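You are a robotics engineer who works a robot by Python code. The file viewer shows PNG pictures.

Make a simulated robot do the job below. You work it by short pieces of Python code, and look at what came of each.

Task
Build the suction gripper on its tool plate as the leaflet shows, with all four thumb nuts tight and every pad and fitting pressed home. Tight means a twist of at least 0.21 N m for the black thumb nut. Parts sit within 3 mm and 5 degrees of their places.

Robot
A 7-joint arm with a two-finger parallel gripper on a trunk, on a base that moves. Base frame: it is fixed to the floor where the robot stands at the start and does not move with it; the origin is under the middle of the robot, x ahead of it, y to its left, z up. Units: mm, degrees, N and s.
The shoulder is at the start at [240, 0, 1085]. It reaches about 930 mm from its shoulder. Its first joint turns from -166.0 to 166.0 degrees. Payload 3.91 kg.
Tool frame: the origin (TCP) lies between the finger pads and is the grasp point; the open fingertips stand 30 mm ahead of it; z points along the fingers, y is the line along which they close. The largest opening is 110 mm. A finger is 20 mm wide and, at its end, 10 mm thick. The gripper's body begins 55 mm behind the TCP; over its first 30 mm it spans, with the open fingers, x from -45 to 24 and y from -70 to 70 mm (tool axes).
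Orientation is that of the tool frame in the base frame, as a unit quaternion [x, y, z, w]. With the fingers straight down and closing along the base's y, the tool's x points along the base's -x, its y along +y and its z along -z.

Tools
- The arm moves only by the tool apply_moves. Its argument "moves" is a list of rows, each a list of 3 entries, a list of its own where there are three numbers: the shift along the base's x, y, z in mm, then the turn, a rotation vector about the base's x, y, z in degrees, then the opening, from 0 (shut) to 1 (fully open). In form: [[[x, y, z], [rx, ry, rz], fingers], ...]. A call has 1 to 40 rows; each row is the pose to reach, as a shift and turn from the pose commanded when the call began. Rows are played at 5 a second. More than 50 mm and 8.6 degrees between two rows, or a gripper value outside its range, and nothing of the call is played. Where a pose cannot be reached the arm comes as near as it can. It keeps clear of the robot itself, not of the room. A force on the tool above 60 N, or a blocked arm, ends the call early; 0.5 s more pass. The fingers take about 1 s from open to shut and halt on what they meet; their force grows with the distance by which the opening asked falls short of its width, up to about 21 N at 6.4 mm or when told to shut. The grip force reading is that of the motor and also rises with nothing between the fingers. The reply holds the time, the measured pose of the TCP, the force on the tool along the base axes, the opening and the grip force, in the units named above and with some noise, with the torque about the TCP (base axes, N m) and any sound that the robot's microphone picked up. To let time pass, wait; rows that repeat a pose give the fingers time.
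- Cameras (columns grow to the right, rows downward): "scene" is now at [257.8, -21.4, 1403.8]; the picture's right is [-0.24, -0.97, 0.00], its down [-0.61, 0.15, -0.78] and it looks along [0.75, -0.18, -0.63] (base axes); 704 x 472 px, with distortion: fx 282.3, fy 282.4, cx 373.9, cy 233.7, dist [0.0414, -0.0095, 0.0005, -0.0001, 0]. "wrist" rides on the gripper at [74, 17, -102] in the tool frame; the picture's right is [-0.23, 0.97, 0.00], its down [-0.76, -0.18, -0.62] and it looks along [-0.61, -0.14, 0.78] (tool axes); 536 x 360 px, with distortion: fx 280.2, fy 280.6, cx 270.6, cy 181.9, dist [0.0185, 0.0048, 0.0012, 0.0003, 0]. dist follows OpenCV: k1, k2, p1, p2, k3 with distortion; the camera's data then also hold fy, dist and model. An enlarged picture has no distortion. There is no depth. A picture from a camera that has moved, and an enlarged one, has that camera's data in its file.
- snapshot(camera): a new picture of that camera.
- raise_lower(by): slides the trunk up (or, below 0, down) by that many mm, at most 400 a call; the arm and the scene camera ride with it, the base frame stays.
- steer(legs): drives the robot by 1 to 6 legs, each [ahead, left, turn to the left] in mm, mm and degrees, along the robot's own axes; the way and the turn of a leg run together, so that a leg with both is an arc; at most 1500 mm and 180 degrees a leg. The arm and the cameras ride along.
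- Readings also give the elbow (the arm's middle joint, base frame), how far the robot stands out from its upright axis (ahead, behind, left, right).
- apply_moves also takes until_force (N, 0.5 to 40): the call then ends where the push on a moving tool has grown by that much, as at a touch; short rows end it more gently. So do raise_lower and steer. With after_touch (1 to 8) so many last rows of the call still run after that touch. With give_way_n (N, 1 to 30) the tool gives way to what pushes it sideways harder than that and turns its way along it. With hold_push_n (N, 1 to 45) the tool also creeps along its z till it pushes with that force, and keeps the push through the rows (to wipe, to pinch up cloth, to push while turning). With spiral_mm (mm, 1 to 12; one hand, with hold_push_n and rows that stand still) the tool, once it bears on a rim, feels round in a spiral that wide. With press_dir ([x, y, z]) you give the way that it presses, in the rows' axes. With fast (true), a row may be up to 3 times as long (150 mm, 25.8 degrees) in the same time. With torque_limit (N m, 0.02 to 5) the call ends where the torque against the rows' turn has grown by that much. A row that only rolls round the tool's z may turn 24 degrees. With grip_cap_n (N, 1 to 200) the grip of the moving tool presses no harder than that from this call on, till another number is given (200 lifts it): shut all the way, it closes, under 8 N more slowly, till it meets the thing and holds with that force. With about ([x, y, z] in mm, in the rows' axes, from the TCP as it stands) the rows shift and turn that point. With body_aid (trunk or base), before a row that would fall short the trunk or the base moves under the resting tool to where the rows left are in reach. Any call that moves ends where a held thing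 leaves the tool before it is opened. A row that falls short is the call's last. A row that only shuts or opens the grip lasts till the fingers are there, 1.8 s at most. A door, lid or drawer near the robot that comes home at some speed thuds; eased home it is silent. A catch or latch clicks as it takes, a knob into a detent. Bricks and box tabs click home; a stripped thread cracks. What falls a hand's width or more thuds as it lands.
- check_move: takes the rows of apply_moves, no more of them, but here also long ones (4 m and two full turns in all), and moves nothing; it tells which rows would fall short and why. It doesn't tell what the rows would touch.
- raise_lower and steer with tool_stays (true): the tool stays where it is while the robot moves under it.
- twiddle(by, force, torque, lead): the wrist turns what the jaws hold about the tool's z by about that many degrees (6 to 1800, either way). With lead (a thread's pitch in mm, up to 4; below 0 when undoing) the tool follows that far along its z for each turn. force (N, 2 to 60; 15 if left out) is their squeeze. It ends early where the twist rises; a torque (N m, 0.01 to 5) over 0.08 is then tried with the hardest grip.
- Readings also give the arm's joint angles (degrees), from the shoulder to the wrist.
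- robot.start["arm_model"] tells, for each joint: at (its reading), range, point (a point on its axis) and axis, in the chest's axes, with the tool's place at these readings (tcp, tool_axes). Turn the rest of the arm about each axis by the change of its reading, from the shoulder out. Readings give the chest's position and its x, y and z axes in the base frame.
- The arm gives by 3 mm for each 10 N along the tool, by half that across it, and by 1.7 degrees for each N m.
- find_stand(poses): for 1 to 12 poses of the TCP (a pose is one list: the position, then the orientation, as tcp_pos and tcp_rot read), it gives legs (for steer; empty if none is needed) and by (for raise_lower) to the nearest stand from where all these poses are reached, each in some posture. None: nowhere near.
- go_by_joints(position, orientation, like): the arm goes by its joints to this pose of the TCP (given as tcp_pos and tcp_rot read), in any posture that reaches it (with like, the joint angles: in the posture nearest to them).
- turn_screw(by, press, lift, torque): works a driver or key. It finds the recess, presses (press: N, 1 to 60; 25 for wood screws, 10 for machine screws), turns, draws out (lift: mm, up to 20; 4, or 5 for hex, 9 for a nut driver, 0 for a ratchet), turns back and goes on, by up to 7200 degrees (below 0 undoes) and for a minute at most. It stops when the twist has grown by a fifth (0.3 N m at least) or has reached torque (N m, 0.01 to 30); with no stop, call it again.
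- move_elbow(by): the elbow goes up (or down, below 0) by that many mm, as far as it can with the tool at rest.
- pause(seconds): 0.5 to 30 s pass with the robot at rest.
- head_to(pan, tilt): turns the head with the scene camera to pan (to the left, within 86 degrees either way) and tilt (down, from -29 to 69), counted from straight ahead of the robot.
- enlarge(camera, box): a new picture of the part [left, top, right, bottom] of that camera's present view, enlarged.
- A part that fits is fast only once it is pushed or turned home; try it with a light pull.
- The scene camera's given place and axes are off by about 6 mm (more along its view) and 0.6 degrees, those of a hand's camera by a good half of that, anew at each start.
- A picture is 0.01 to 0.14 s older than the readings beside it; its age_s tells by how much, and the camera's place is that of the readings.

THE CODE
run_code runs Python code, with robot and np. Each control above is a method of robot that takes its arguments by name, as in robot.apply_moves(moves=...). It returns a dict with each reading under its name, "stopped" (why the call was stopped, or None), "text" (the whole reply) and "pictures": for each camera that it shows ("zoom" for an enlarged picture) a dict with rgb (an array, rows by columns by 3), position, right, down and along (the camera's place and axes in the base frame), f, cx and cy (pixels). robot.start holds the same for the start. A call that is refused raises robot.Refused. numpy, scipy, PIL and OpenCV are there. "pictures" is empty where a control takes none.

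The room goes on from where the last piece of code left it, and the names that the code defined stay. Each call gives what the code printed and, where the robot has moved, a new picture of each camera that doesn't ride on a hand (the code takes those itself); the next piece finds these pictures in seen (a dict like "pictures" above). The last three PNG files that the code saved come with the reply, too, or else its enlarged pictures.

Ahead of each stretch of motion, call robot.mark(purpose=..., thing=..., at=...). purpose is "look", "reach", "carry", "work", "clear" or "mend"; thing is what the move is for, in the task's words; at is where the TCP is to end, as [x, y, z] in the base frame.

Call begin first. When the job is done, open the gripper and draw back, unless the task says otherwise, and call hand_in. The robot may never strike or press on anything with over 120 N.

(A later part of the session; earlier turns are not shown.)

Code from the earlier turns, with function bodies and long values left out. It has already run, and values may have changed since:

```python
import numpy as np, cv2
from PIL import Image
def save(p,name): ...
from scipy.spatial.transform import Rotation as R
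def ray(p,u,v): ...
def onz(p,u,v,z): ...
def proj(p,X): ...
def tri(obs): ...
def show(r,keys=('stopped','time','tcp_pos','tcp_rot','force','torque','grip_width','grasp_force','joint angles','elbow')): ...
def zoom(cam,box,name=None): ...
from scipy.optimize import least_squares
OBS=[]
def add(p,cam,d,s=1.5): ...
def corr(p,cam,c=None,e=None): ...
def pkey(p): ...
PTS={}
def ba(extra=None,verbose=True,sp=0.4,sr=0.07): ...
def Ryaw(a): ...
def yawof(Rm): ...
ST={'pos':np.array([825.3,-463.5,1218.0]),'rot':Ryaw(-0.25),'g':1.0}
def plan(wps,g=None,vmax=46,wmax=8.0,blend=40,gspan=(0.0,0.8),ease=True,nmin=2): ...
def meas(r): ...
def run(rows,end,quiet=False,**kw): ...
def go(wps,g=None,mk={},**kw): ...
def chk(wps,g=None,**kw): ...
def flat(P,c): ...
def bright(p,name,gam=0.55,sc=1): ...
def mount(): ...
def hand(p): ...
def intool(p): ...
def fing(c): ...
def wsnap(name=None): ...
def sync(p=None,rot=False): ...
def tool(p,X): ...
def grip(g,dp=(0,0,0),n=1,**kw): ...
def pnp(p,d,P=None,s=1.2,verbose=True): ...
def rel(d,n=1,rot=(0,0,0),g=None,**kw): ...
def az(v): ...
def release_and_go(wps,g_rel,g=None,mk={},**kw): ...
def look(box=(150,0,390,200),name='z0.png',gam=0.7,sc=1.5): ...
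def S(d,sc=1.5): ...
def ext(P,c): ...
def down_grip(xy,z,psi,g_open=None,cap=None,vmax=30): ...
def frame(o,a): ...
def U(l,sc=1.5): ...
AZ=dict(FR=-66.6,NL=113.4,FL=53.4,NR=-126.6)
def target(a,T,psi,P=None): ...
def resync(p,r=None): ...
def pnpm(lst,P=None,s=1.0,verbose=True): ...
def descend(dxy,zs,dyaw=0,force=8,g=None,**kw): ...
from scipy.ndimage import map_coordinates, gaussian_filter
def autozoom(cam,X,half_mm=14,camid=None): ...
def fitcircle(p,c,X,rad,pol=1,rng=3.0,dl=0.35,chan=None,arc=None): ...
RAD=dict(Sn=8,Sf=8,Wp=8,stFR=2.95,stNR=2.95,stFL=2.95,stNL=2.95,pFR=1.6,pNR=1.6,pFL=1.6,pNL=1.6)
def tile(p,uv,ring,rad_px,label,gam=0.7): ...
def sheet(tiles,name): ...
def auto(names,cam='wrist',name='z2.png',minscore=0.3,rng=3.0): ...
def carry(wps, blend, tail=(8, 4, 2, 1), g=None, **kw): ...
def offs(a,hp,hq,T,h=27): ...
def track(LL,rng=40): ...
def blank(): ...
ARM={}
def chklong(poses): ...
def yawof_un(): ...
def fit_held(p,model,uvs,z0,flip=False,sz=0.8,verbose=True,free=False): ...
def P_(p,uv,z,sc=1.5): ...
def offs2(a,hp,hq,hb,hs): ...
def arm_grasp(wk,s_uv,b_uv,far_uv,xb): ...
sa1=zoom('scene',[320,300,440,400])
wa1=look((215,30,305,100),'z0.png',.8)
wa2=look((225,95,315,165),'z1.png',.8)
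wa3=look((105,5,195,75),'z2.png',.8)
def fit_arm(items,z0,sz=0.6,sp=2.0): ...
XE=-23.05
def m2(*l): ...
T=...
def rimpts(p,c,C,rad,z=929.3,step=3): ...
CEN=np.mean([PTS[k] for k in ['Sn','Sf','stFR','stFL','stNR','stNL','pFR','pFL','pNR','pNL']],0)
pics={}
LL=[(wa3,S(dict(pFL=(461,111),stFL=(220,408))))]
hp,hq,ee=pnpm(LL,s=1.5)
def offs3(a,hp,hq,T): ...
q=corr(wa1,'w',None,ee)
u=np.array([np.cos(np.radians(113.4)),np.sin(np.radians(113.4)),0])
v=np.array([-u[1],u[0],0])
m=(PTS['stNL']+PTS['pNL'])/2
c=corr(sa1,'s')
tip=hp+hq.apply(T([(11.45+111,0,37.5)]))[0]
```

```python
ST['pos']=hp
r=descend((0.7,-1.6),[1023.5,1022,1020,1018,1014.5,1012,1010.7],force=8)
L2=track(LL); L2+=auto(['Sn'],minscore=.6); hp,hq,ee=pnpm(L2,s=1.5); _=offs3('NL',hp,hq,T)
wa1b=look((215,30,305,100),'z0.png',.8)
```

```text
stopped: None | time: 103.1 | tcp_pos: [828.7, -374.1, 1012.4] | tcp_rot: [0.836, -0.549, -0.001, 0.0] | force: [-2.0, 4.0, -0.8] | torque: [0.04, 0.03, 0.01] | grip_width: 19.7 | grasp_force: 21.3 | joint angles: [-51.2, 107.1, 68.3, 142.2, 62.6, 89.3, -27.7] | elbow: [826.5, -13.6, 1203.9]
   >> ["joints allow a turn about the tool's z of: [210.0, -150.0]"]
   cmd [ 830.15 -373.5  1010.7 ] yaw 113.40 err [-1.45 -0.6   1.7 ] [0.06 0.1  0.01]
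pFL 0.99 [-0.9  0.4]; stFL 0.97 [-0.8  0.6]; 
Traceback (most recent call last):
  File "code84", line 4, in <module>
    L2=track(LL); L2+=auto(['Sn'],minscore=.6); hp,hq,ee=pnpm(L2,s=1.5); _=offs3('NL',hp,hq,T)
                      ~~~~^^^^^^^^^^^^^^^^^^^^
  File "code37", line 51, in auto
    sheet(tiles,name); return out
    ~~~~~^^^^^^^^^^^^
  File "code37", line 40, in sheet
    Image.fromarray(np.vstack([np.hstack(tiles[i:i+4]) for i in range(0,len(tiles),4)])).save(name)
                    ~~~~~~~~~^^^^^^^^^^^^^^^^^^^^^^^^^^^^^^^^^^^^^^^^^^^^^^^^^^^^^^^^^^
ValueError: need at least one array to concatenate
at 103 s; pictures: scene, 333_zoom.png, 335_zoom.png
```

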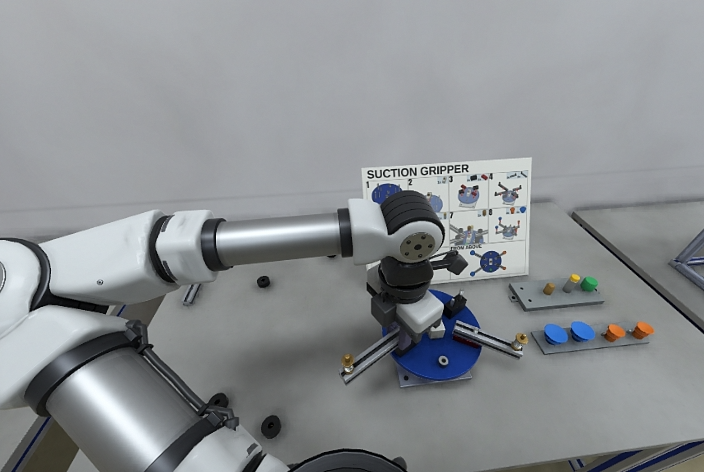

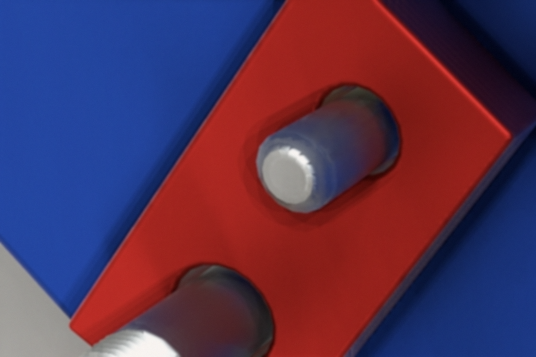

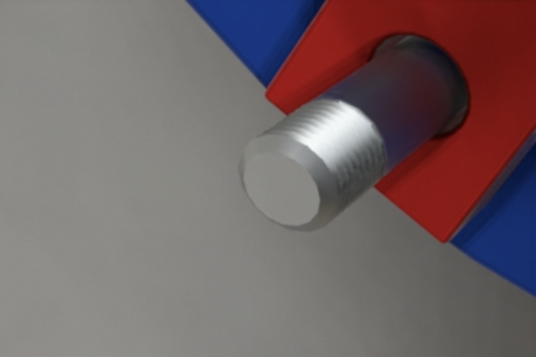

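```python
def sheet(tiles,name):
    if not tiles: return
    while len(tiles)%4: tiles.append(np.zeros((200,200,3),np.uint8))
    Image.fromarray(np.vstack([np.hstack(tiles[i:i+4]) for i in range(0,len(tiles),4)])).save(name)
hp,hq,ee=pnpm(L2,s=1.5); _=offs3('NL',hp,hq,T)
wa1b=look((215,30,305,100),'z0.png',.8)
```

```text
pnp e [ 0.99 -0.33 -0.44 -0.   -0.01 -0.01] hand [ 829.54 -374.95 1013.33] yaw 113.40 res [-0.3  0.7  0.1 -0.9]
stud off [0.59 1.54 8.22] pin off [ 0.43  1.44 -3.68] yaw off -0.01
cam-hand [ 828.52 -374.62 1013.77] yaw 113.42
at 103 s; pictures: z0.png
```

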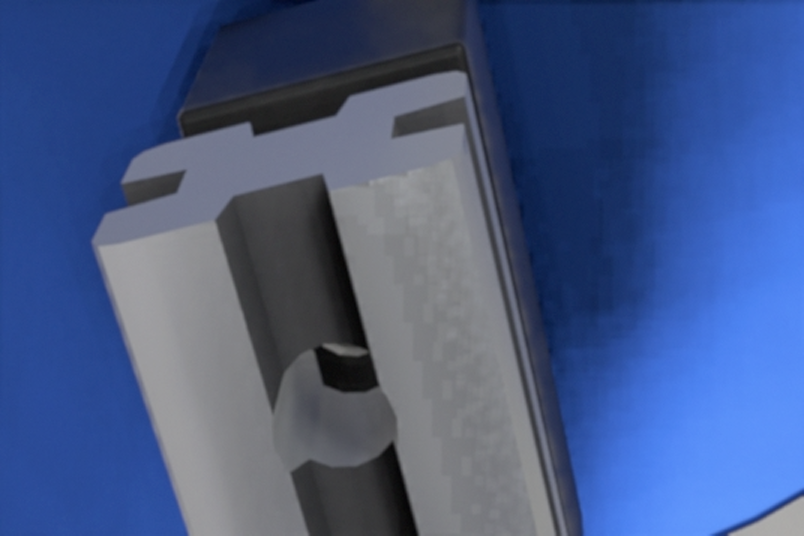

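```python
q=corr(wa1b,'w',None,ee)
th=np.linspace(0,2*np.pi,24,endpoint=False)
img=cv2.resize((255*(wa1b['rgb']/255.)**.7).astype(np.uint8),None,fx=3,fy=3,interpolation=cv2.INTER_CUBIC)
for rad,dz in((1.7,0),(3,-1.3)):
    for x,y in proj(q,PTS['pNL']+np.c_[rad*np.cos(th),rad*np.sin(th),0*th+dz]): cv2.circle(img,(int(3*x+1),int(3*y+1)),1,(255,0,0),-1)
Image.fromarray(img[560:860,520:880]).resize((720,600)).save('z0.png')
for uv,sg in (((179,115),-1),((464,44),1)):
    X=onz(q,*U([uv])[0],956.8); print('spacer corner',np.dot(X-m,u).round(2),np.dot(X-m,v).round(2))
```

```text
spacer corner -21.35 -9.73
spacer corner -21.2 9.92
at 103 s; pictures: z0.png
```

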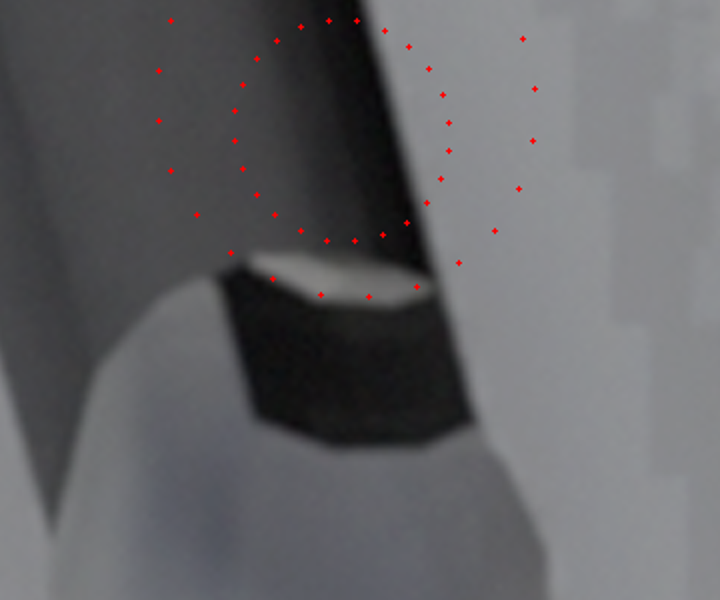

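```python
ST['pos']=hp
r=rel([0.25,1.7,-1.8],n=2)
L2=track(LL); hp,hq,ee=pnpm(L2,s=1.5); _=offs3('NL',hp,hq,T); blank()
```

```text
stopped: None | time: 103.8 | tcp_pos: [830.7, -372.8, 1010.4] | tcp_rot: [0.836, -0.549, 0.001, 0.001] | force: [0.9, 1.5, -0.6] | torque: [-0.04, -0.04, 0.0] | grip_width: 19.7 | grasp_force: 21.4 | joint angles: [-51.6, 106.8, 68.5, 142.5, 63.1, 89.1, -27.5] | elbow: [823.4, -11.8, 1205.1]
   >> ["joints allow a turn about the tool's z of: [210.0, -150.0]"]
   cmd [ 829.79 -373.25 1011.53] yaw 113.40 err [ 0.91  0.45 -1.13] [-0.16 -0.03  0.01]
pFL 0.99 [-1.5  1. ]; stFL 0.97 [-1.7  0.9]; 
pnp e [ 1.29 -1.09  0.58 -0.01 -0.02 -0.02] hand [ 830.83 -373.78 1009.64] yaw 113.40 res [ 0.7  0.  -0.9 -0.1]
stud off [-0.76  0.5  11.85] pin off [-0.92  0.4  -0.15] yaw off -0.00
at 104 s; pictures: scene, z2.png
```

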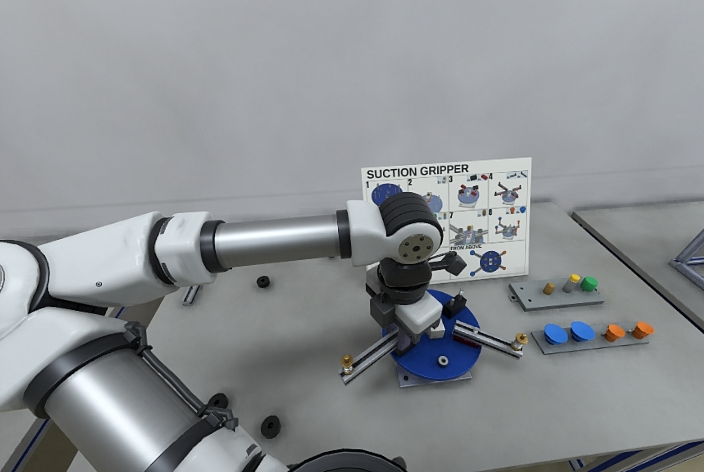

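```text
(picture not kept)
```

```python
ST['pos']=hp
r=descend((-0.7,0.35),[1010,1009.3,1008,1006.5,1004,999,995,992.5,990.5,989],force=7)
L2=track(LL); hp,hq,ee=pnpm(L2,s=1.5); _=offs3('NL',hp,hq,T)
wb=look((100,0,440,230))
```

```text
stopped: stopped in row 10: the force on the tool changed by as much as was asked; the commanded pose now lies on the row's line, as far along as the tool got | time: 106.6 | tcp_pos: [830.3, -372.3, 992.7] | tcp_rot: [0.836, -0.549, 0.001, 0.0] | force: [-0.2, 0.2, 0.6] | torque: [-0.05, -0.03, -0.02] | grip_width: 19.7 | grasp_force: 21.4 | joint angles: [-51.5, 106.0, 71.6, 143.8, 66.0, 87.5, -28.0] | elbow: [827.6, -8.0, 1197.6]
   >> ["joints allow a turn about the tool's z of: [210.0, -150.0]", "stopped in row 10: the force on the tool changed by as much as was asked; the commanded pose now lies on the row's line, as far along as the tool got"]
   cmd [ 830.13 -373.43  989.  ] yaw 113.40 err [0.17 1.13 3.7 ] [-0.06 -0.1   0.01]
pFL 0.98 [-0.1  0.2]; stFL 0.89 [-0.1  0.1]; 
pnp e [ 0.01 -0.21  0.18 -0.01 -0.    0.01] hand [ 830.14 -373.15  992.33] yaw 113.39 res [-0.2 -0.5  0.2  0.5]
stud off [-0.13 -0.19 29.17] pin off [-0.29 -0.28 17.19] yaw off -0.00
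cam-hand [ 830.13 -372.92  992.16] yaw 113.39
at 107 s; pictures: scene, z0.png
```

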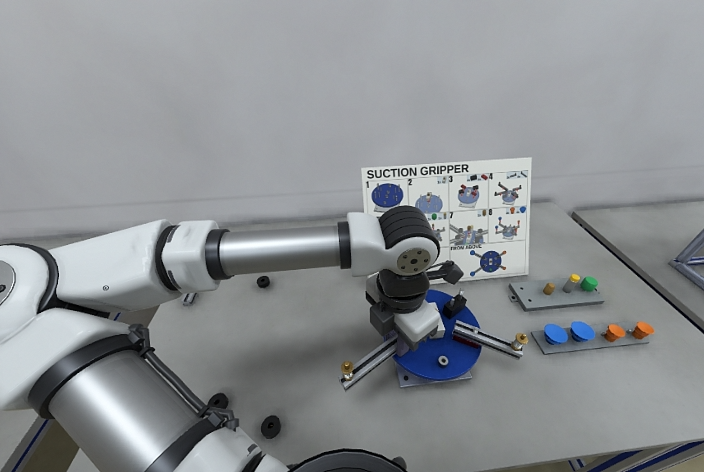

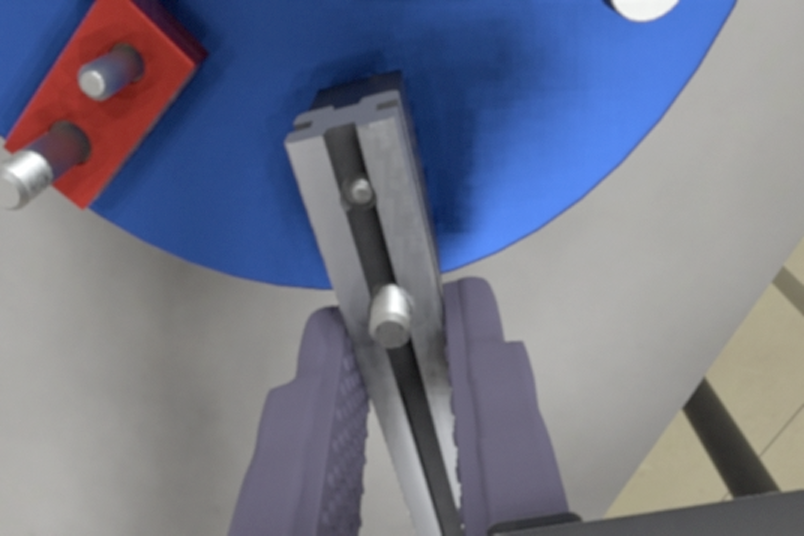

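```python
b,s,t=ARM['L2']; u=(t-s)[:2]/np.linalg.norm((t-s)[:2]); gp=b[:2]+15*u; psi=az(u); print(gp,psi)
ST['pos']=hp; ST['psi']=113.4
for ps,pt in ((psi,53.4),(psi+180,233.4)):
    _=chklong([(hp+[0,0,80],113.4),((1050,-80,1040),(113+ps)/2),((gp[0],gp[1],960),ps),((gp[0],gp[1],883),ps),((gp[0],gp[1],1000),ps),((919,-383,1050),pt),((919,-383,977),pt)])
```

```text
[1150.96   45.73] -5.705974617849964
would fall short: row 3, 4, 5 (row 3: joint 7 at its end (1 is at the shoulder); short by 17.0 mm and 6.0 degrees; another posture of the arm reaches the last pose; with body_aid the robot looks for a place from which the rows are in reach)
every row is in reach
at 107 s; pictures: scene
```

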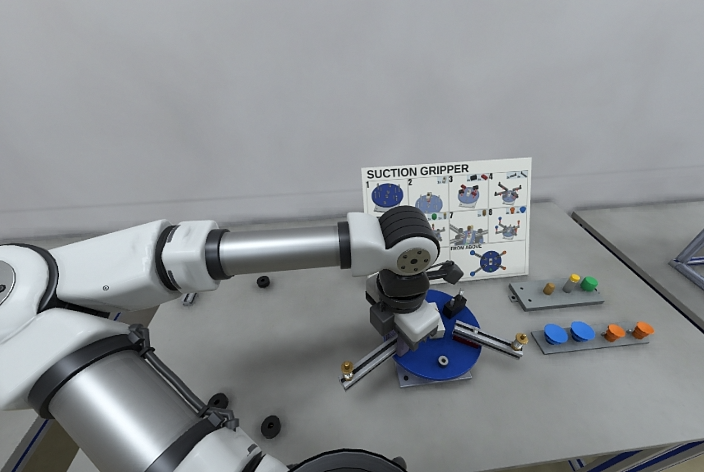

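```python
psi=174.3; gp=b[:2]+13*u
p0=ST['pos'].copy()
wps=[(p0+[0,0,70],113.4),((gp[0]-60,gp[1]-70,1010),psi-8),((gp[0],gp[1],965),psi),((gp[0],gp[1],928),psi)]
robot.mark(purpose='clear',thing='long arm',at=(p0+[0,0,60]).tolist())
r=grip(38/110)
robot.mark(purpose='reach',thing='second long arm',at=[gp[0],gp[1],883])
r=go(wps,blend=[30,60,15],g=40/110)
wk=look((170,0,390,240))
sk=zoom('scene',[330,300,440,400]); bright(sk,'z1.png',.7)
```

```text
stopped: None | time: 107.4 | tcp_pos: [830.3, -372.3, 992.7] | tcp_rot: [0.836, -0.549, 0.001, 0.001] | force: [0.0, 0.4, -0.6] | torque: [0.02, -0.03, 0.01] | grip_width: 37.4 | grasp_force: 0.0 | joint angles: [-51.5, 106.0, 71.6, 143.8, 66.0, 87.5, -28.0] | elbow: [827.6, -8.0, 1197.6]
   >> ['mean force: [0.02, -0.05, -0.01]', "joints allow a turn about the tool's z of: [210.0, -150.0]"]
   cmd [ 830.14 -373.15  992.33] yaw 113.40 err [0.16 0.85 0.37] [-0.16 -0.03  0.01]
stopped: None | time: 111.1 | tcp_pos: [1148.0, 45.2, 930.3] | tcp_rot: [0.999, -0.049, -0.002, -0.001] | force: [-0.3, -0.5, -0.4] | torque: [0.02, 0.0, -0.02] | grip_width: 39.9 | grasp_force: 0.0 | joint angles: [-61.9, 95.8, 91.5, 66.7, 84.3, 91.1, 0.6] | elbow: [787.5, 43.8, 1125.2]
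   >> ["joints allow a turn about the tool's z of: [170.0, -170.0]"]
   cmd [1148.97   45.93  928.  ] yaw 174.30 err [-0.97 -0.73  2.3 ] [0.13 0.22 0.08]
cam-hand [1147.81   44.88  930.  ] yaw 174.48
at 111 s; pictures: scene, z0.png, z1.png
```

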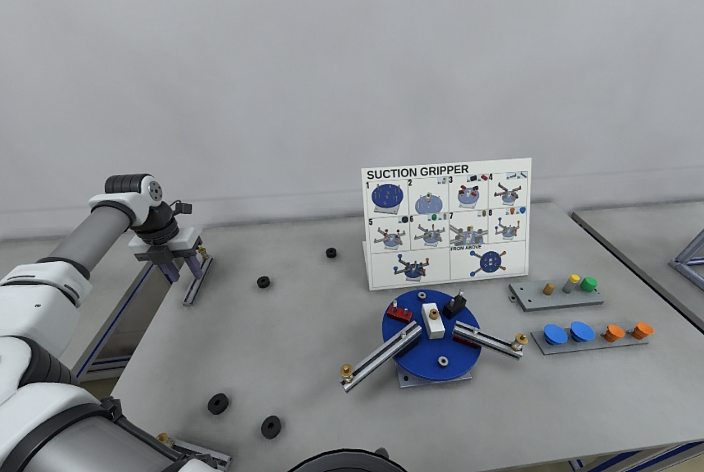

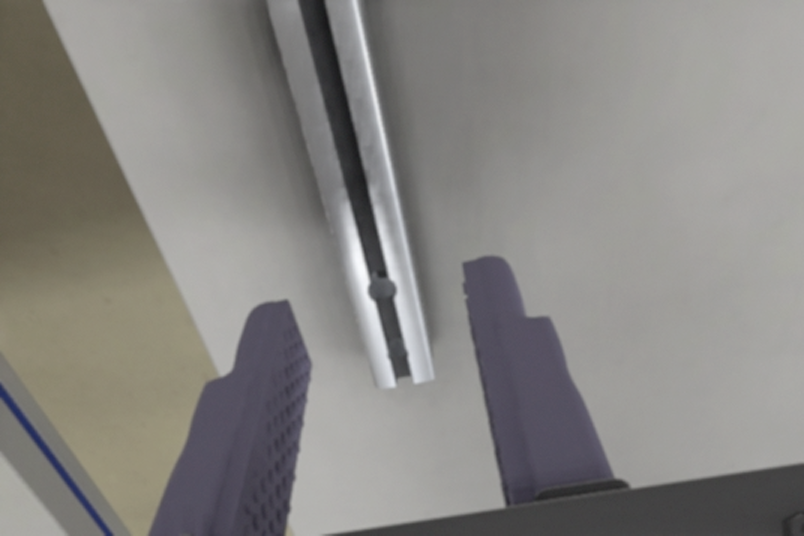

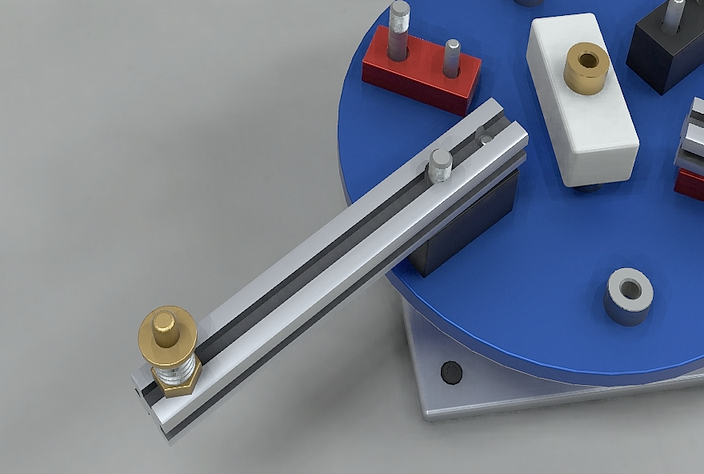

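```python
def arm_grasp_rev(wk,s_uv,b_uv,far_uv,xb):
    resync(wk); hp=ST['pos'].copy(); hq=hand(wk)[1]; zt=hp[2]-869.8
    s=P_(wk,s_uv,zt); b=P_(wk,b_uv,zt); f=P_(wk,far_uv,zt); u=(f-s)/np.linalg.norm(s-f)
    c=b+xb*u; dpsi=-az(u); print(s,b,f,'grip at',c,'dpsi %.2f'%dpsi)
    ST['rot']=Ryaw(yawof(hq))
    return hp+hq.apply([c[0],c[1],0]),yawof(hq)+dpsi
c_,psi=arm_grasp_rev(wk,(398,353),(382,290),(311.5,1),12)
r=down_grip(c_[:2]+[0.8,-0.6],884,psi,vmax=22)
wk2=look((215,80,345,240),gam=.7)
```

```text
[-31.2   -2.54  60.35] [-8.98 -2.41 60.35] [62.7  -1.37 60.35] grip at [ 3.02 -2.26 60.35] dpsi -0.72
stopped: None | time: 113.0 | tcp_pos: [1152.2, 47.7, 881.5] | tcp_rot: [0.998, -0.057, -0.001, -0.003] | force: [-1.0, -0.1, -0.5] | torque: [-0.02, 0.04, 0.0] | grip_width: 19.5 | grasp_force: 21.2 | joint angles: [-61.1, 92.2, 94.0, 65.7, 86.6, 87.4, 1.9] | elbow: [791.5, 39.6, 1104.2]
   >> ["joints allow a turn about the tool's z of: [170.0, -170.0]"]
   cmd [1151.93   46.4   884.  ] yaw 173.77 err [ 0.27  1.3  -2.5 ] [ 0.35  0.1  -0.31]
cam-hand [1152.29   46.13  881.5 ] yaw 173.49
at 113 s; pictures: scene, z0.png
```

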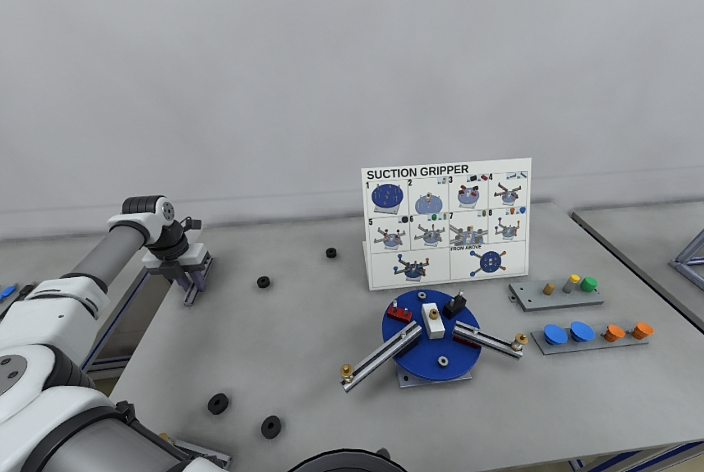

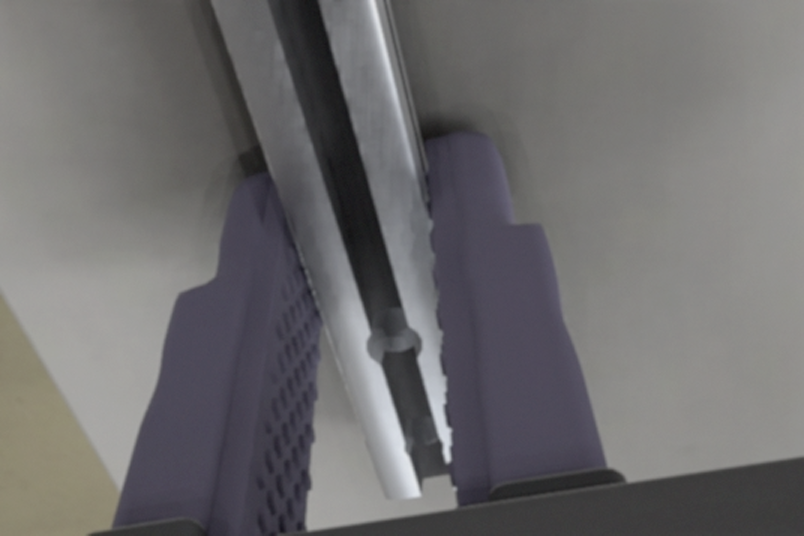

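```python
zt=881.5-869.8
hs=P_(wk2,(422,443),zt); hb=P_(wk2,(394,346),zt); print(hs,hb,P_(wk2,(422,497),zt))
a='FL'; psi=AZ[a]+180; xy=(PTS['st'+a]-Ryaw(psi).apply([hb[0],0,0]))[:2]; zb=zt+20; print(xy,zb)
p0=ST['pos'].copy()
robot.mark(purpose='carry',thing='second long arm',at=[xy[0],xy[1],943.3+zb])
zh=972.2+zb+4.5
r=carry([(p0+[0,0,80],173.6),((xy[0]+50,xy[1]+90,1052),228),((xy[0],xy[1],1050),psi),((xy[0],xy[1],zh),psi)],blend=[35,50,15],tail=(6,3,1.5))
wa=look((60,0,480,260))
sa1=zoom('scene',[340,240,440,340]); bright(sa1,'z1.png',.7)
wa1=look((240,160,330,240),'z2.png',.7)
```

```text
[-35.63   0.29  11.7 ] [-14.04   0.18  11.7 ] [-48.82  -2.33  11.7 ]
[ 917.99 -383.41] 31.700000000000045
stopped: None | time: 116.9 | tcp_pos: [920.2, -381.6, 1006.4] | tcp_rot: [0.894, 0.449, 0.001, -0.001] | force: [-0.8, -0.3, -0.4] | torque: [-0.04, 0.03, -0.01] | grip_width: 19.5 | grasp_force: 20.7 | joint angles: [-48.1, 108.7, 77.3, 128.5, 67.7, 88.0, -135.5] | elbow: [835.6, -27.5, 1208.9]
   >> ["joints allow a turn about the tool's z of: [310.0, -40.0]"]
   cmd [ 917.99 -383.41 1008.4 ] yaw -126.60 err [ 2.21  1.81 -2.  ] [ 0.15 -0.05 -0.06]
cam-hand [ 919.18 -381.72 1006.34] yaw -126.77
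cam-hand [ 919.18 -381.72 1006.34] yaw -126.77
at 117 s; pictures: scene, z0.png, z1.png, z2.png
```

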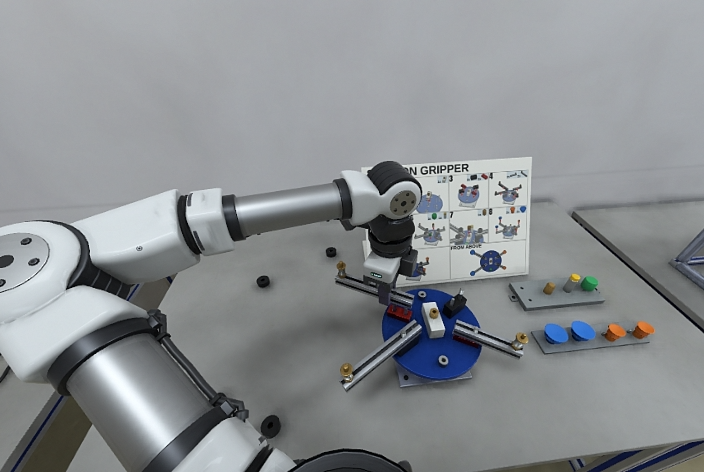

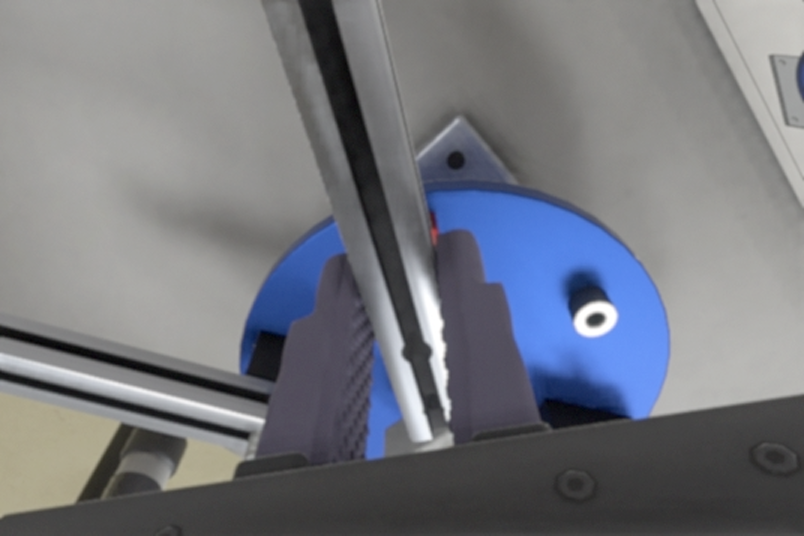

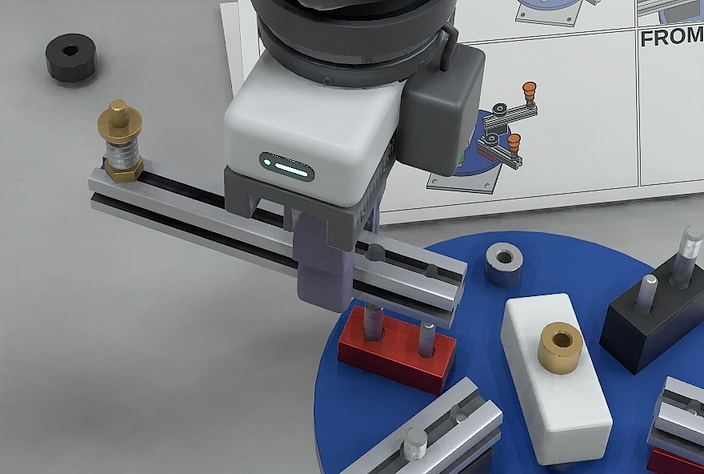

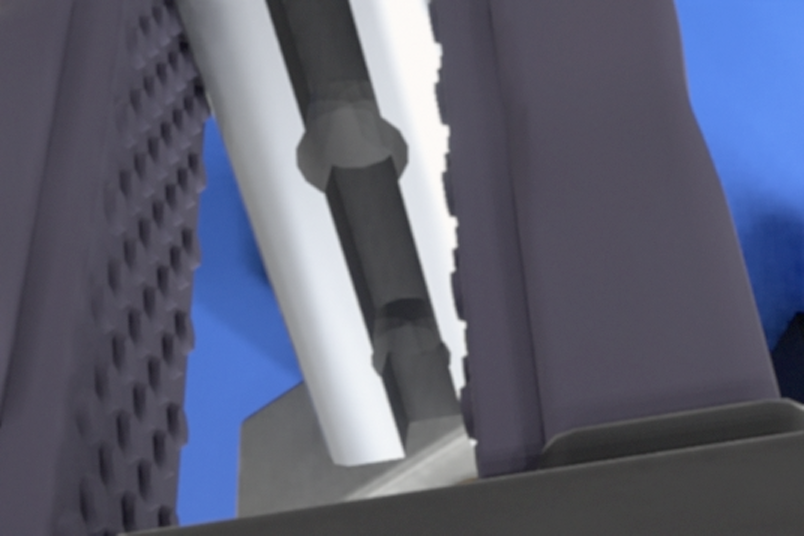

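```python
sa2=zoom('scene',[380,283,432,323]); bright(sa2,'z0.png',.8)
wa2=look((180,185,270,245),'z1.png',.8)
LL=auto(['Sf'],minscore=.6)
```

```text
cam-hand [ 919.18 -381.72 1006.34] yaw -126.77
at 117 s; pictures: z0.png, z1.png, z2.png
```

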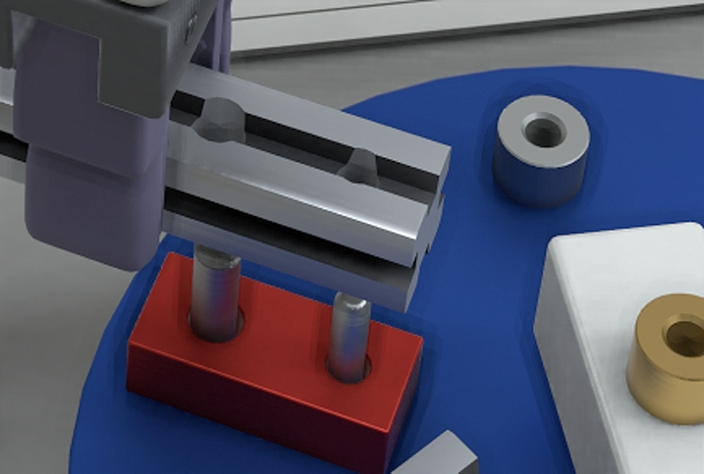

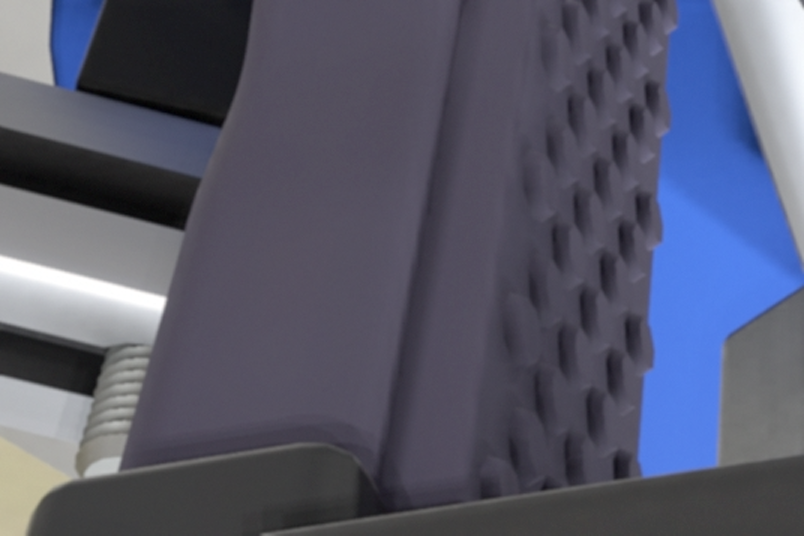

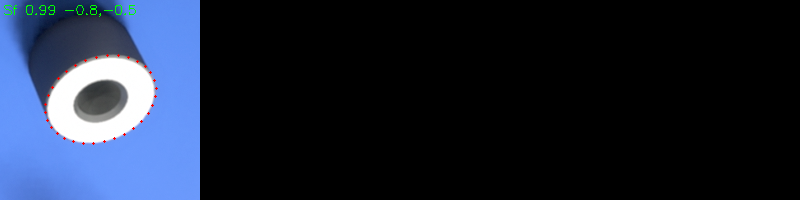

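```python
def handfrom(p,e):
    q=corr(p,'w',None,e); t=intool(p)
    Q=R.from_matrix(np.array([q['right'],q['down'],q['along']]).T)*R.from_matrix(np.array([t['right'],t['down'],t['along']]).T).inv()
    return q['position']-Q.apply(t['position']),Q
def joint(LLw,held_w,LLs,held_s,z0,flip,x0=0,sz=0.6,sp=1.0,sy=.15,syaw=.5):
    B=R.from_euler('x',180,degrees=True) if not flip else R.from_euler('y',180,degrees=True)
    def T(e,X): return (R.from_rotvec(e[3:],degrees=True)*B).apply(X)+e[:3]
    pw=held_w[0][0]
    def res(x):
        ew,es,ea=x[:6],x[6:12],x[12:]
        hp,hq=handfrom(pw,ew); out=[]
        for p,d in LLw: out.append(((proj(corr(p,'w',None,ew),[PTS[n] for n in d])-np.array(list(d.values()),float))/1.5).ravel())
        for p,d in LLs: out.append(((proj(corr(p,'s',None,es),[PTS[n] for n in d])-np.array(list(d.values()),float))/1.5).ravel())
        for p,uv,X in held_w: out.append((proj(intool(p),T(ea,np.array(X,float)))[0]-np.array(U([uv])[0]))/1.2)
        for p,uv,X in held_s: out.append((proj(corr(p,'s',None,es),hp+hq.apply(T(ea,np.array(X,float))))[0]-np.array(uv))/2)
        n=sum(len(o) for o in out); res.n=n
        zg=ea[2]+np.radians(ea[4])*ea[0]
        out+=[ew/np.array([1,1,1,.08,.08,.08]),es/np.array([1,1,1,.08,.08,.08]),[(ea[1]-.08)/sy,(zg-z0)/sz,ea[3]/.3,ea[4]/sp,ea[5]/syaw]]
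        return np.concatenate(out)
    x=np.zeros(18); x[12]=x0; x[14]=z0
    x=least_squares(res,x,loss='soft_l1',f_scale=2).x
    hp,hq=handfrom(pw,x[:6]); print('ew',x[:6],'es',x[6:12],'part',x[12:],'\nhand',hp,'res',res(x)[:res.n].round(1))
    return hp,hq,(lambda X:T(x[12:],np.array(X,float))),x[12:]
hw=[(wa1,m2((304,127),(326,193)),(11.45,3,0)),(wa1,m2((380,116),(398,180)),(11.45,-3,0)),(wa1,m2((372,346),(382,377)),(-11.45,3,0)),(wa1,m2((441,339),(448,368)),(-11.45,-3,0)),(wa1,(404,458),(XE,3,0)),
    (wa,(298,0),None)][:-1]
hs_=[(sa2,m2((207,100),(243,112)),(11.45,-3,0)),(sa2,m2((352,147),(374,154)),(-11.45,-3,0)),(sa2,(439,175),(XE,-3,0)),(sa2,(431,203),(XE,3,0)),(sa1,(117,104),(11.45+110.5,0,37.5))]
hp,hq,T,e=joint(LL,hw,[(sa2,dict(Sf=(543,130),pFL=(352,300),Wp=(686,336)))],hs_,11.7,False,x0=-25)
_=offs3('FL',hp,hq,T)
```

```text
ew [ 0.32 -0.6  -1.2   0.03 -0.02  0.02] es [ 0.29  0.04 -0.11  0.01  0.   -0.  ] part [-25.77   0.16  12.21   0.04  -0.1   -0.19] 
hand [ 919.54 -382.29 1005.1 ] res [-0.  -0.4 -0.3  1.1  0.  -1.8  0.7  0.4 -0.3  0.7  0.6 -0.2 -0.6  1.8  0.4 -0.1 -0.5 -1.8  0.5 -0.4  1.3  0.1 -0.6 -0.4 -2.3  0.3 -0.   1. ]
stud off [-1.45 -0.85 -0.25] pin off [ -1.19  -0.79 -12.33] yaw off -0.03
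at 117 s; pictures: none, as the robot has not moved
```

```python
ST['pos']=hp
r=descend((-1.05,-0.75),[1005.3,1004.3,1002.7,1000.5,997.5,995.3],force=7)
L2=track(LL)
sa3=zoom('scene',[380,283,432,323]); bright(sa3,'z0.png',.8)
wa3=look((240,160,330,240),'z1.png',.7)
```

```text
stopped: None | time: 118.5 | tcp_pos: [916.9, -382.3, 995.8] | tcp_rot: [0.894, 0.449, 0.001, -0.001] | force: [-0.5, -0.4, -1.3] | torque: [-0.02, 0.06, 0.01] | grip_width: 19.5 | grasp_force: 20.4 | joint angles: [-47.7, 108.3, 78.7, 129.2, 68.9, 87.1, -136.2] | elbow: [842.0, -33.4, 1207.6]
   >> ["joints allow a turn about the tool's z of: [310.0, -40.0]"]
   cmd [ 918.49 -383.04  995.3 ] yaw -126.60 err [-1.59  0.74  0.5 ] [ 0.15 -0.05 -0.06]
Sf 1.00 [-0.8 -1.2]; 
cam-hand [ 917.32 -384.16  995.56] yaw -126.80
at 119 s; pictures: scene, z0.png, z1.png
```

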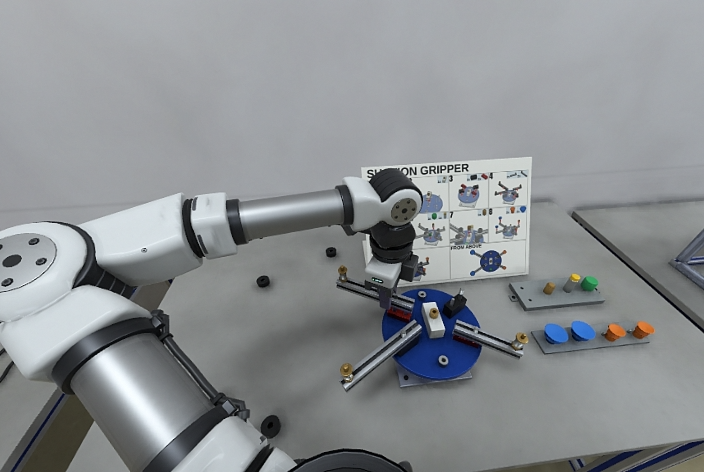

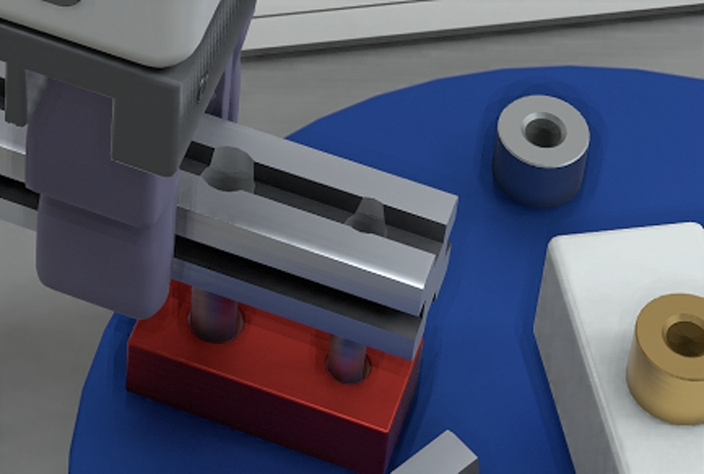

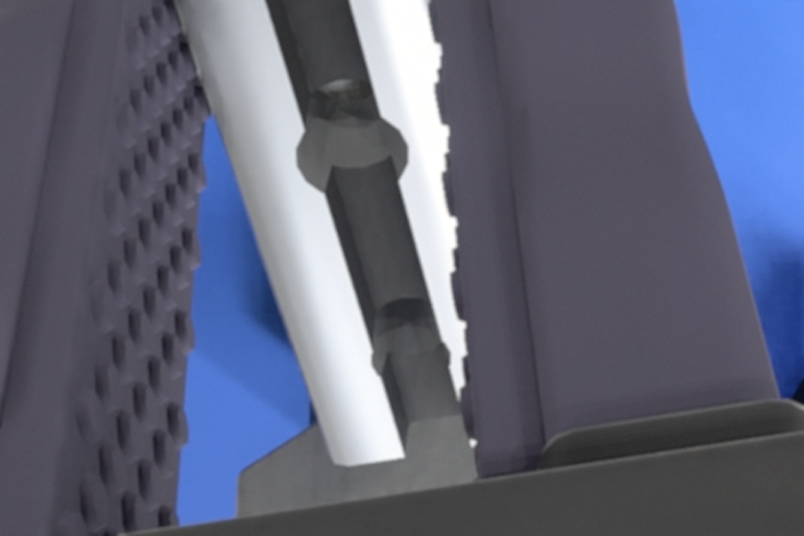

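```python
def tmatch(p0,uv,p1,guess=(0,0),h=22,rng=70):
    a=p0['rgb']; b=p1['rgb']; u,v=int(round(uv[0])),int(round(uv[1]))
    t=a[max(v-h,0):v+h+1,max(u-h,0):u+h+1]; ou,ov=u-max(u-h,0),v-max(v-h,0)
    x0=max(u+guess[0]-h-rng,0); y0=max(v+guess[1]-h-rng,0)
    im=b[y0:v+guess[1]+h+rng,x0:u+guess[0]+h+rng]
    m=cv2.matchTemplate(im,t,cv2.TM_CCOEFF_NORMED); _,sc,_,(x,y)=cv2.minMaxLoc(m)
    def sub(a,b,c): return 0.5*(a-c)/(a-2*b+c)
    dx=sub(m[y,x-1],m[y,x],m[y,x+1]) if 0<x<m.shape[1]-1 else 0; dy=sub(m[y-1,x],m[y,x],m[y+1,x]) if 0<y<m.shape[0]-1 else 0
    out=(x0+x+dx+ou+uv[0]-u,y0+y+dy+ov+uv[1]-v); print(np.round(out,1),'%.2f'%sc,end='; '); return out
hs3=[(sa3,tmatch(sa2,uv,sa3,(8,48),rng=15),X) for p,uv,X in hs_[:4]]
hw3=[(wa3,uv,X) for p,uv,X in hw]
hp,hq,T,e=joint(L2,hw3,[(sa3,dict(Sf=(543,130),Wp=(686,336)))],hs3,12.1,False,x0=-25,sz=.3,sp=.3)
_=offs3('FL',hp,hq,T)
```

```text
[234.3 155. ] 0.98; [370.3 199.5] 0.99; [445.9 224.4] 0.99; [438.  252.2] 0.99; ew [ 0.36  0.18 -1.13  0.01 -0.02  0.02] es [ 0.12 -0.02 -0.08  0.01  0.01  0.  ] part [-25.71   0.16  12.15  -0.01  -0.13  -0.28] 
hand [ 917.72 -383.97  994.4 ] res [ 0.1 -0.2 -0.4  0.5  0.4 -0.2 -0.6  0.7  0.3 -0.3 -0.6  1.8  0.5 -0.1 -0.3 -1.8  0.5 -0.3  1.6  0.2 -0.4 -0.5 -2.   0.3]
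stud off [ 0.36  0.72 10.43] pin off [ 0.6   0.79 -1.65] yaw off -0.10
at 119 s; pictures: none, as the robot has not moved
```

```python
ST['pos']=hp
r=descend((0.55,0.7),[994.3,993.3,991.8,990,987,982,978.5,976.3,974.5,973],force=7)
sb=zoom('scene',[380,283,432,323]); bright(sb,'z0.png',.8)
wb=look((240,160,330,240),'z1.png',.7)
```

```text
stopped: None | time: 120.8 | tcp_pos: [918.4, -382.8, 976.4] | tcp_rot: [0.893, 0.449, 0.001, 0.0] | force: [1.0, -1.4, 0.9] | torque: [-0.08, 0.02, 0.06] | grip_width: 19.5 | grasp_force: 20.6 | joint angles: [-47.4, 106.4, 81.2, 130.3, 71.9, 86.1, -137.0] | elbow: [846.7, -28.0, 1196.0]
   >> ["joints allow a turn about the tool's z of: [310.0, -40.0]"]
   cmd [ 918.27 -383.27  973.  ] yaw -126.60 err [0.13 0.47 3.4 ] [ 0.05 -0.1  -0.01]
cam-hand [ 918.33 -382.5   975.4 ] yaw -126.77
at 121 s; pictures: scene, z0.png, z1.png
```

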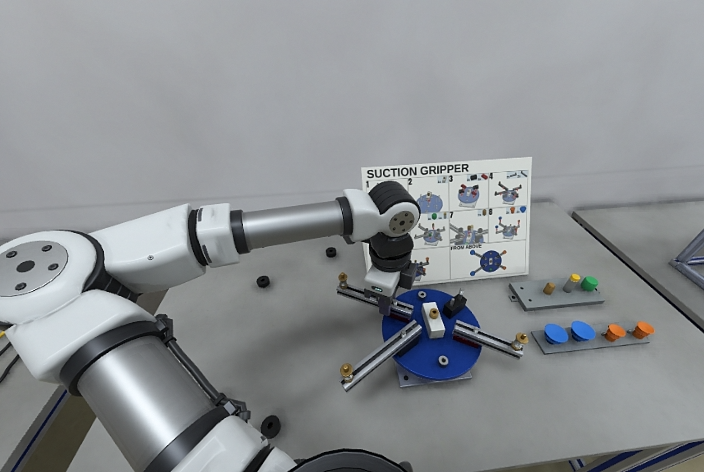

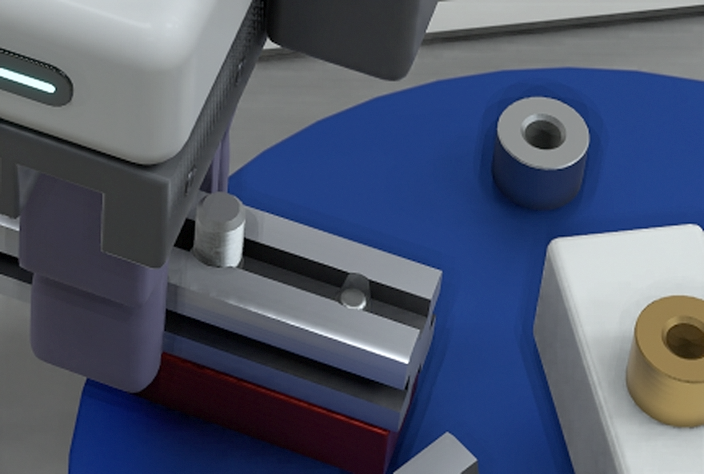

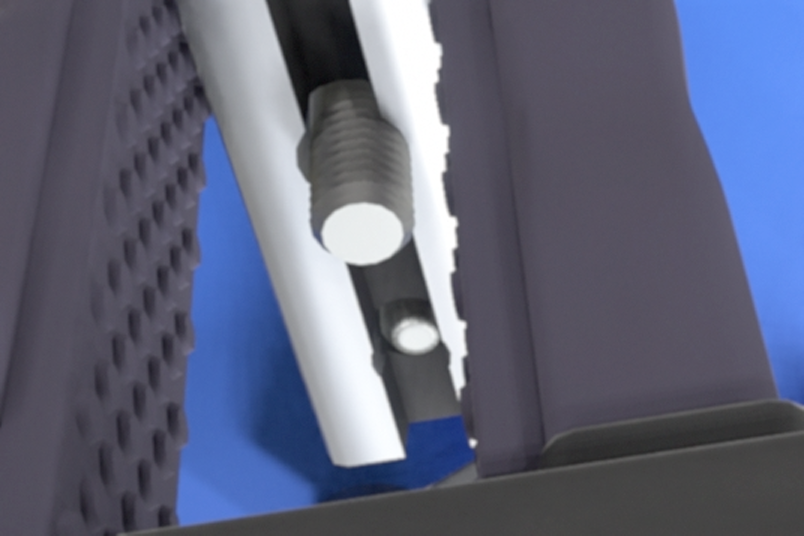

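```python
b,s,t=ARM['aN']; u=(t-s)[:2]/np.linalg.norm((t-s)[:2]); gp=b[:2]+4*u; psi=az(u)+180; print(gp,psi)
p0=ST['pos'].copy(); ST['psi']=233.4
wps=[(p0+[0,0,80],233.4),((gp[0]+45,gp[1]-70,1030),psi),((gp[0],gp[1],975),psi),((gp[0],gp[1],928),psi)]
_=chklong([(w_[0],w_[1]) for w_ in wps]+[((gp[0],gp[1],883),psi),((gp[0],gp[1],1000),psi),((900,-200,1075),200),((898,-528,1075),113.4),((898,-528,987),113.4)])
if 'every row' in _['text']:
    robot.mark(purpose='clear',thing='second long arm',at=(p0+[0,0,70]).tolist())
    r=grip(38/110)
    robot.mark(purpose='reach',thing='second short arm',at=[gp[0],gp[1],883])
    r=go(wps,blend=[30,50,15],g=40/110)
    wk=look((170,0,390,240))
    sk=zoom('scene',[325,255,475,400]); bright(sk,'z1.png',.7)
```

```text
[779.72 -53.31] 242.68023980687093
every row is in reach
stopped: None | time: 121.5 | tcp_pos: [917.7, -381.6, 974.0] | tcp_rot: [0.894, 0.449, 0.001, 0.0] | force: [0.0, 0.4, 0.0] | torque: [-0.05, -0.01, -0.01] | grip_width: 37.6 | grasp_force: 0.0 | joint angles: [-47.5, 106.3, 81.3, 130.3, 72.0, 86.0, -137.0] | elbow: [846.6, -27.7, 1198.1]
   >> ['mean force: [0.32, -0.08, 1.09]', "joints allow a turn about the tool's z of: [310.0, -40.0]"]
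   cmd [ 918.27 -383.27  973.  ] yaw -126.60 err [-0.57  1.67  1.  ] [ 0.05 -0.1  -0.06]
stopped: None | time: 124.6 | tcp_pos: [777.5, -53.5, 929.8] | tcp_rot: [0.855, 0.518, 0.002, 0.0] | force: [-0.4, 0.2, -0.1] | torque: [0.05, 0.0, 0.02] | grip_width: 39.7 | grasp_force: 0.1 | joint angles: [-117.4, 80.7, 76.7, 145.1, 84.7, 105.1, -90.1] | elbow: [455.1, 76.8, 1036.2]
   >> ["joints allow a turn about the tool's z of: [260.0, 0.0]"]
   cmd [779.72 -53.31 928.  ] yaw -117.32 err [-2.22 -0.19  1.8 ] [ 0.12 -0.2  -0.26]
cam-hand [778.26 -52.79 928.78] yaw -117.44
at 125 s; pictures: scene, z0.png, z1.png
```

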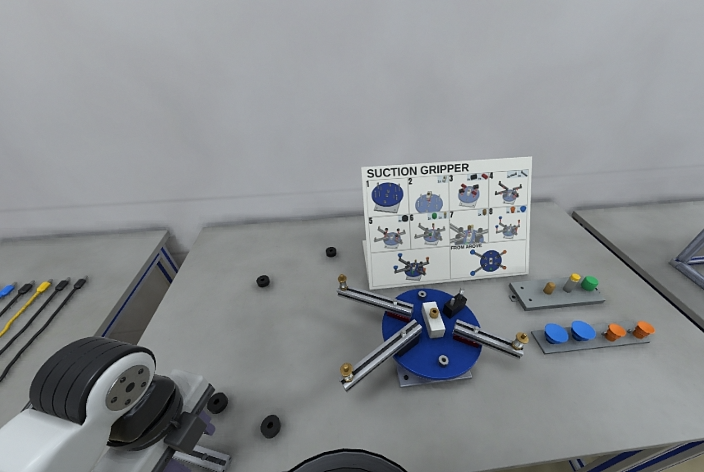

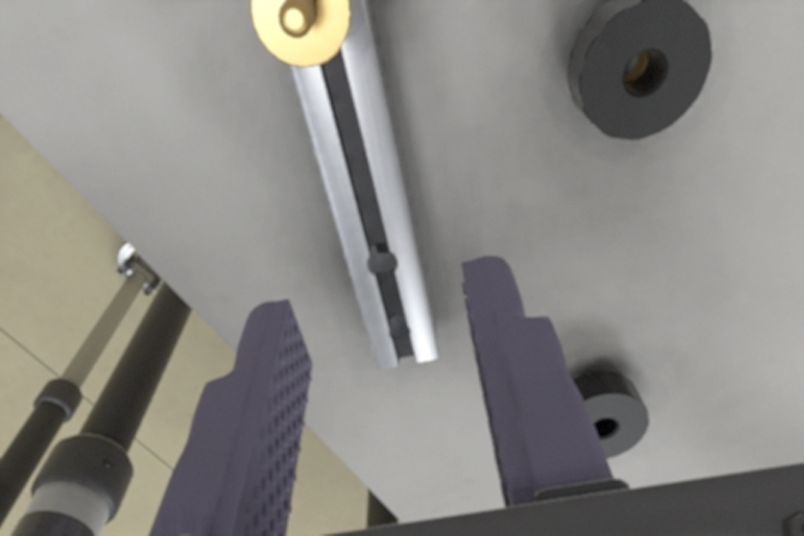

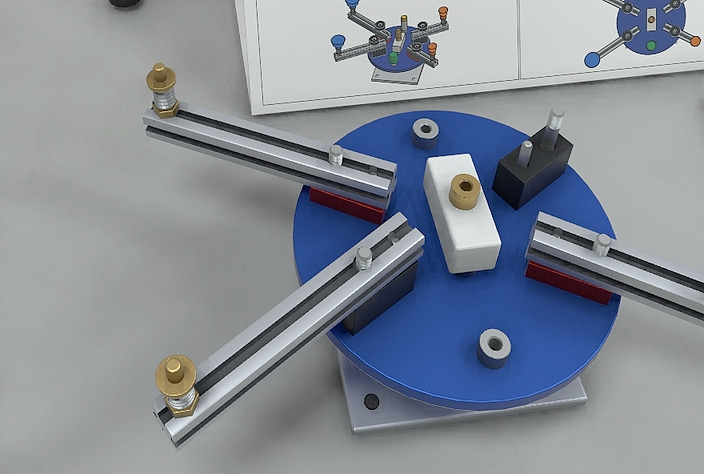

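```python
wn=look((330,0,420,70),'z1.png',.55)
c_,psi=arm_grasp_rev(wk,(399,328),(382,263),(333,60),4)
r=down_grip(c_[:2]+[0.5,-0.3],884.5,psi,vmax=22)
wk2=look((215,80,345,240),gam=.7)
```

```text
cam-hand [778.26 -52.79 928.78] yaw -117.44
[-21.96  -0.24  59.49] [-0.39 -0.4  59.49] [50.81  0.14 59.49] grip at [ 3.61 -0.38 59.49] dpsi -0.30
stopped: None | time: 126.5 | tcp_pos: [778.5, -48.9, 884.4] | tcp_rot: [0.857, 0.516, 0.001, 0.001] | force: [0.3, 0.6, 0.5] | torque: [-0.02, 0.0, 0.0] | grip_width: 19.6 | grasp_force: 21.5 | joint angles: [-118.2, 66.2, 81.8, 144.9, 97.9, 113.7, -85.6] | elbow: [460.7, 51.1, 946.9]
   >> ["joints allow a turn about the tool's z of: [0.0, -80.0]"]
   cmd [779.71 -50.07 884.5 ] yaw -117.74 err [-1.21  1.17 -0.1 ] [-0.04 -0.16 -0.16]
cam-hand [779.03 -50.28 884.06] yaw -117.92
at 127 s; pictures: scene, z1.png, z0.png
```

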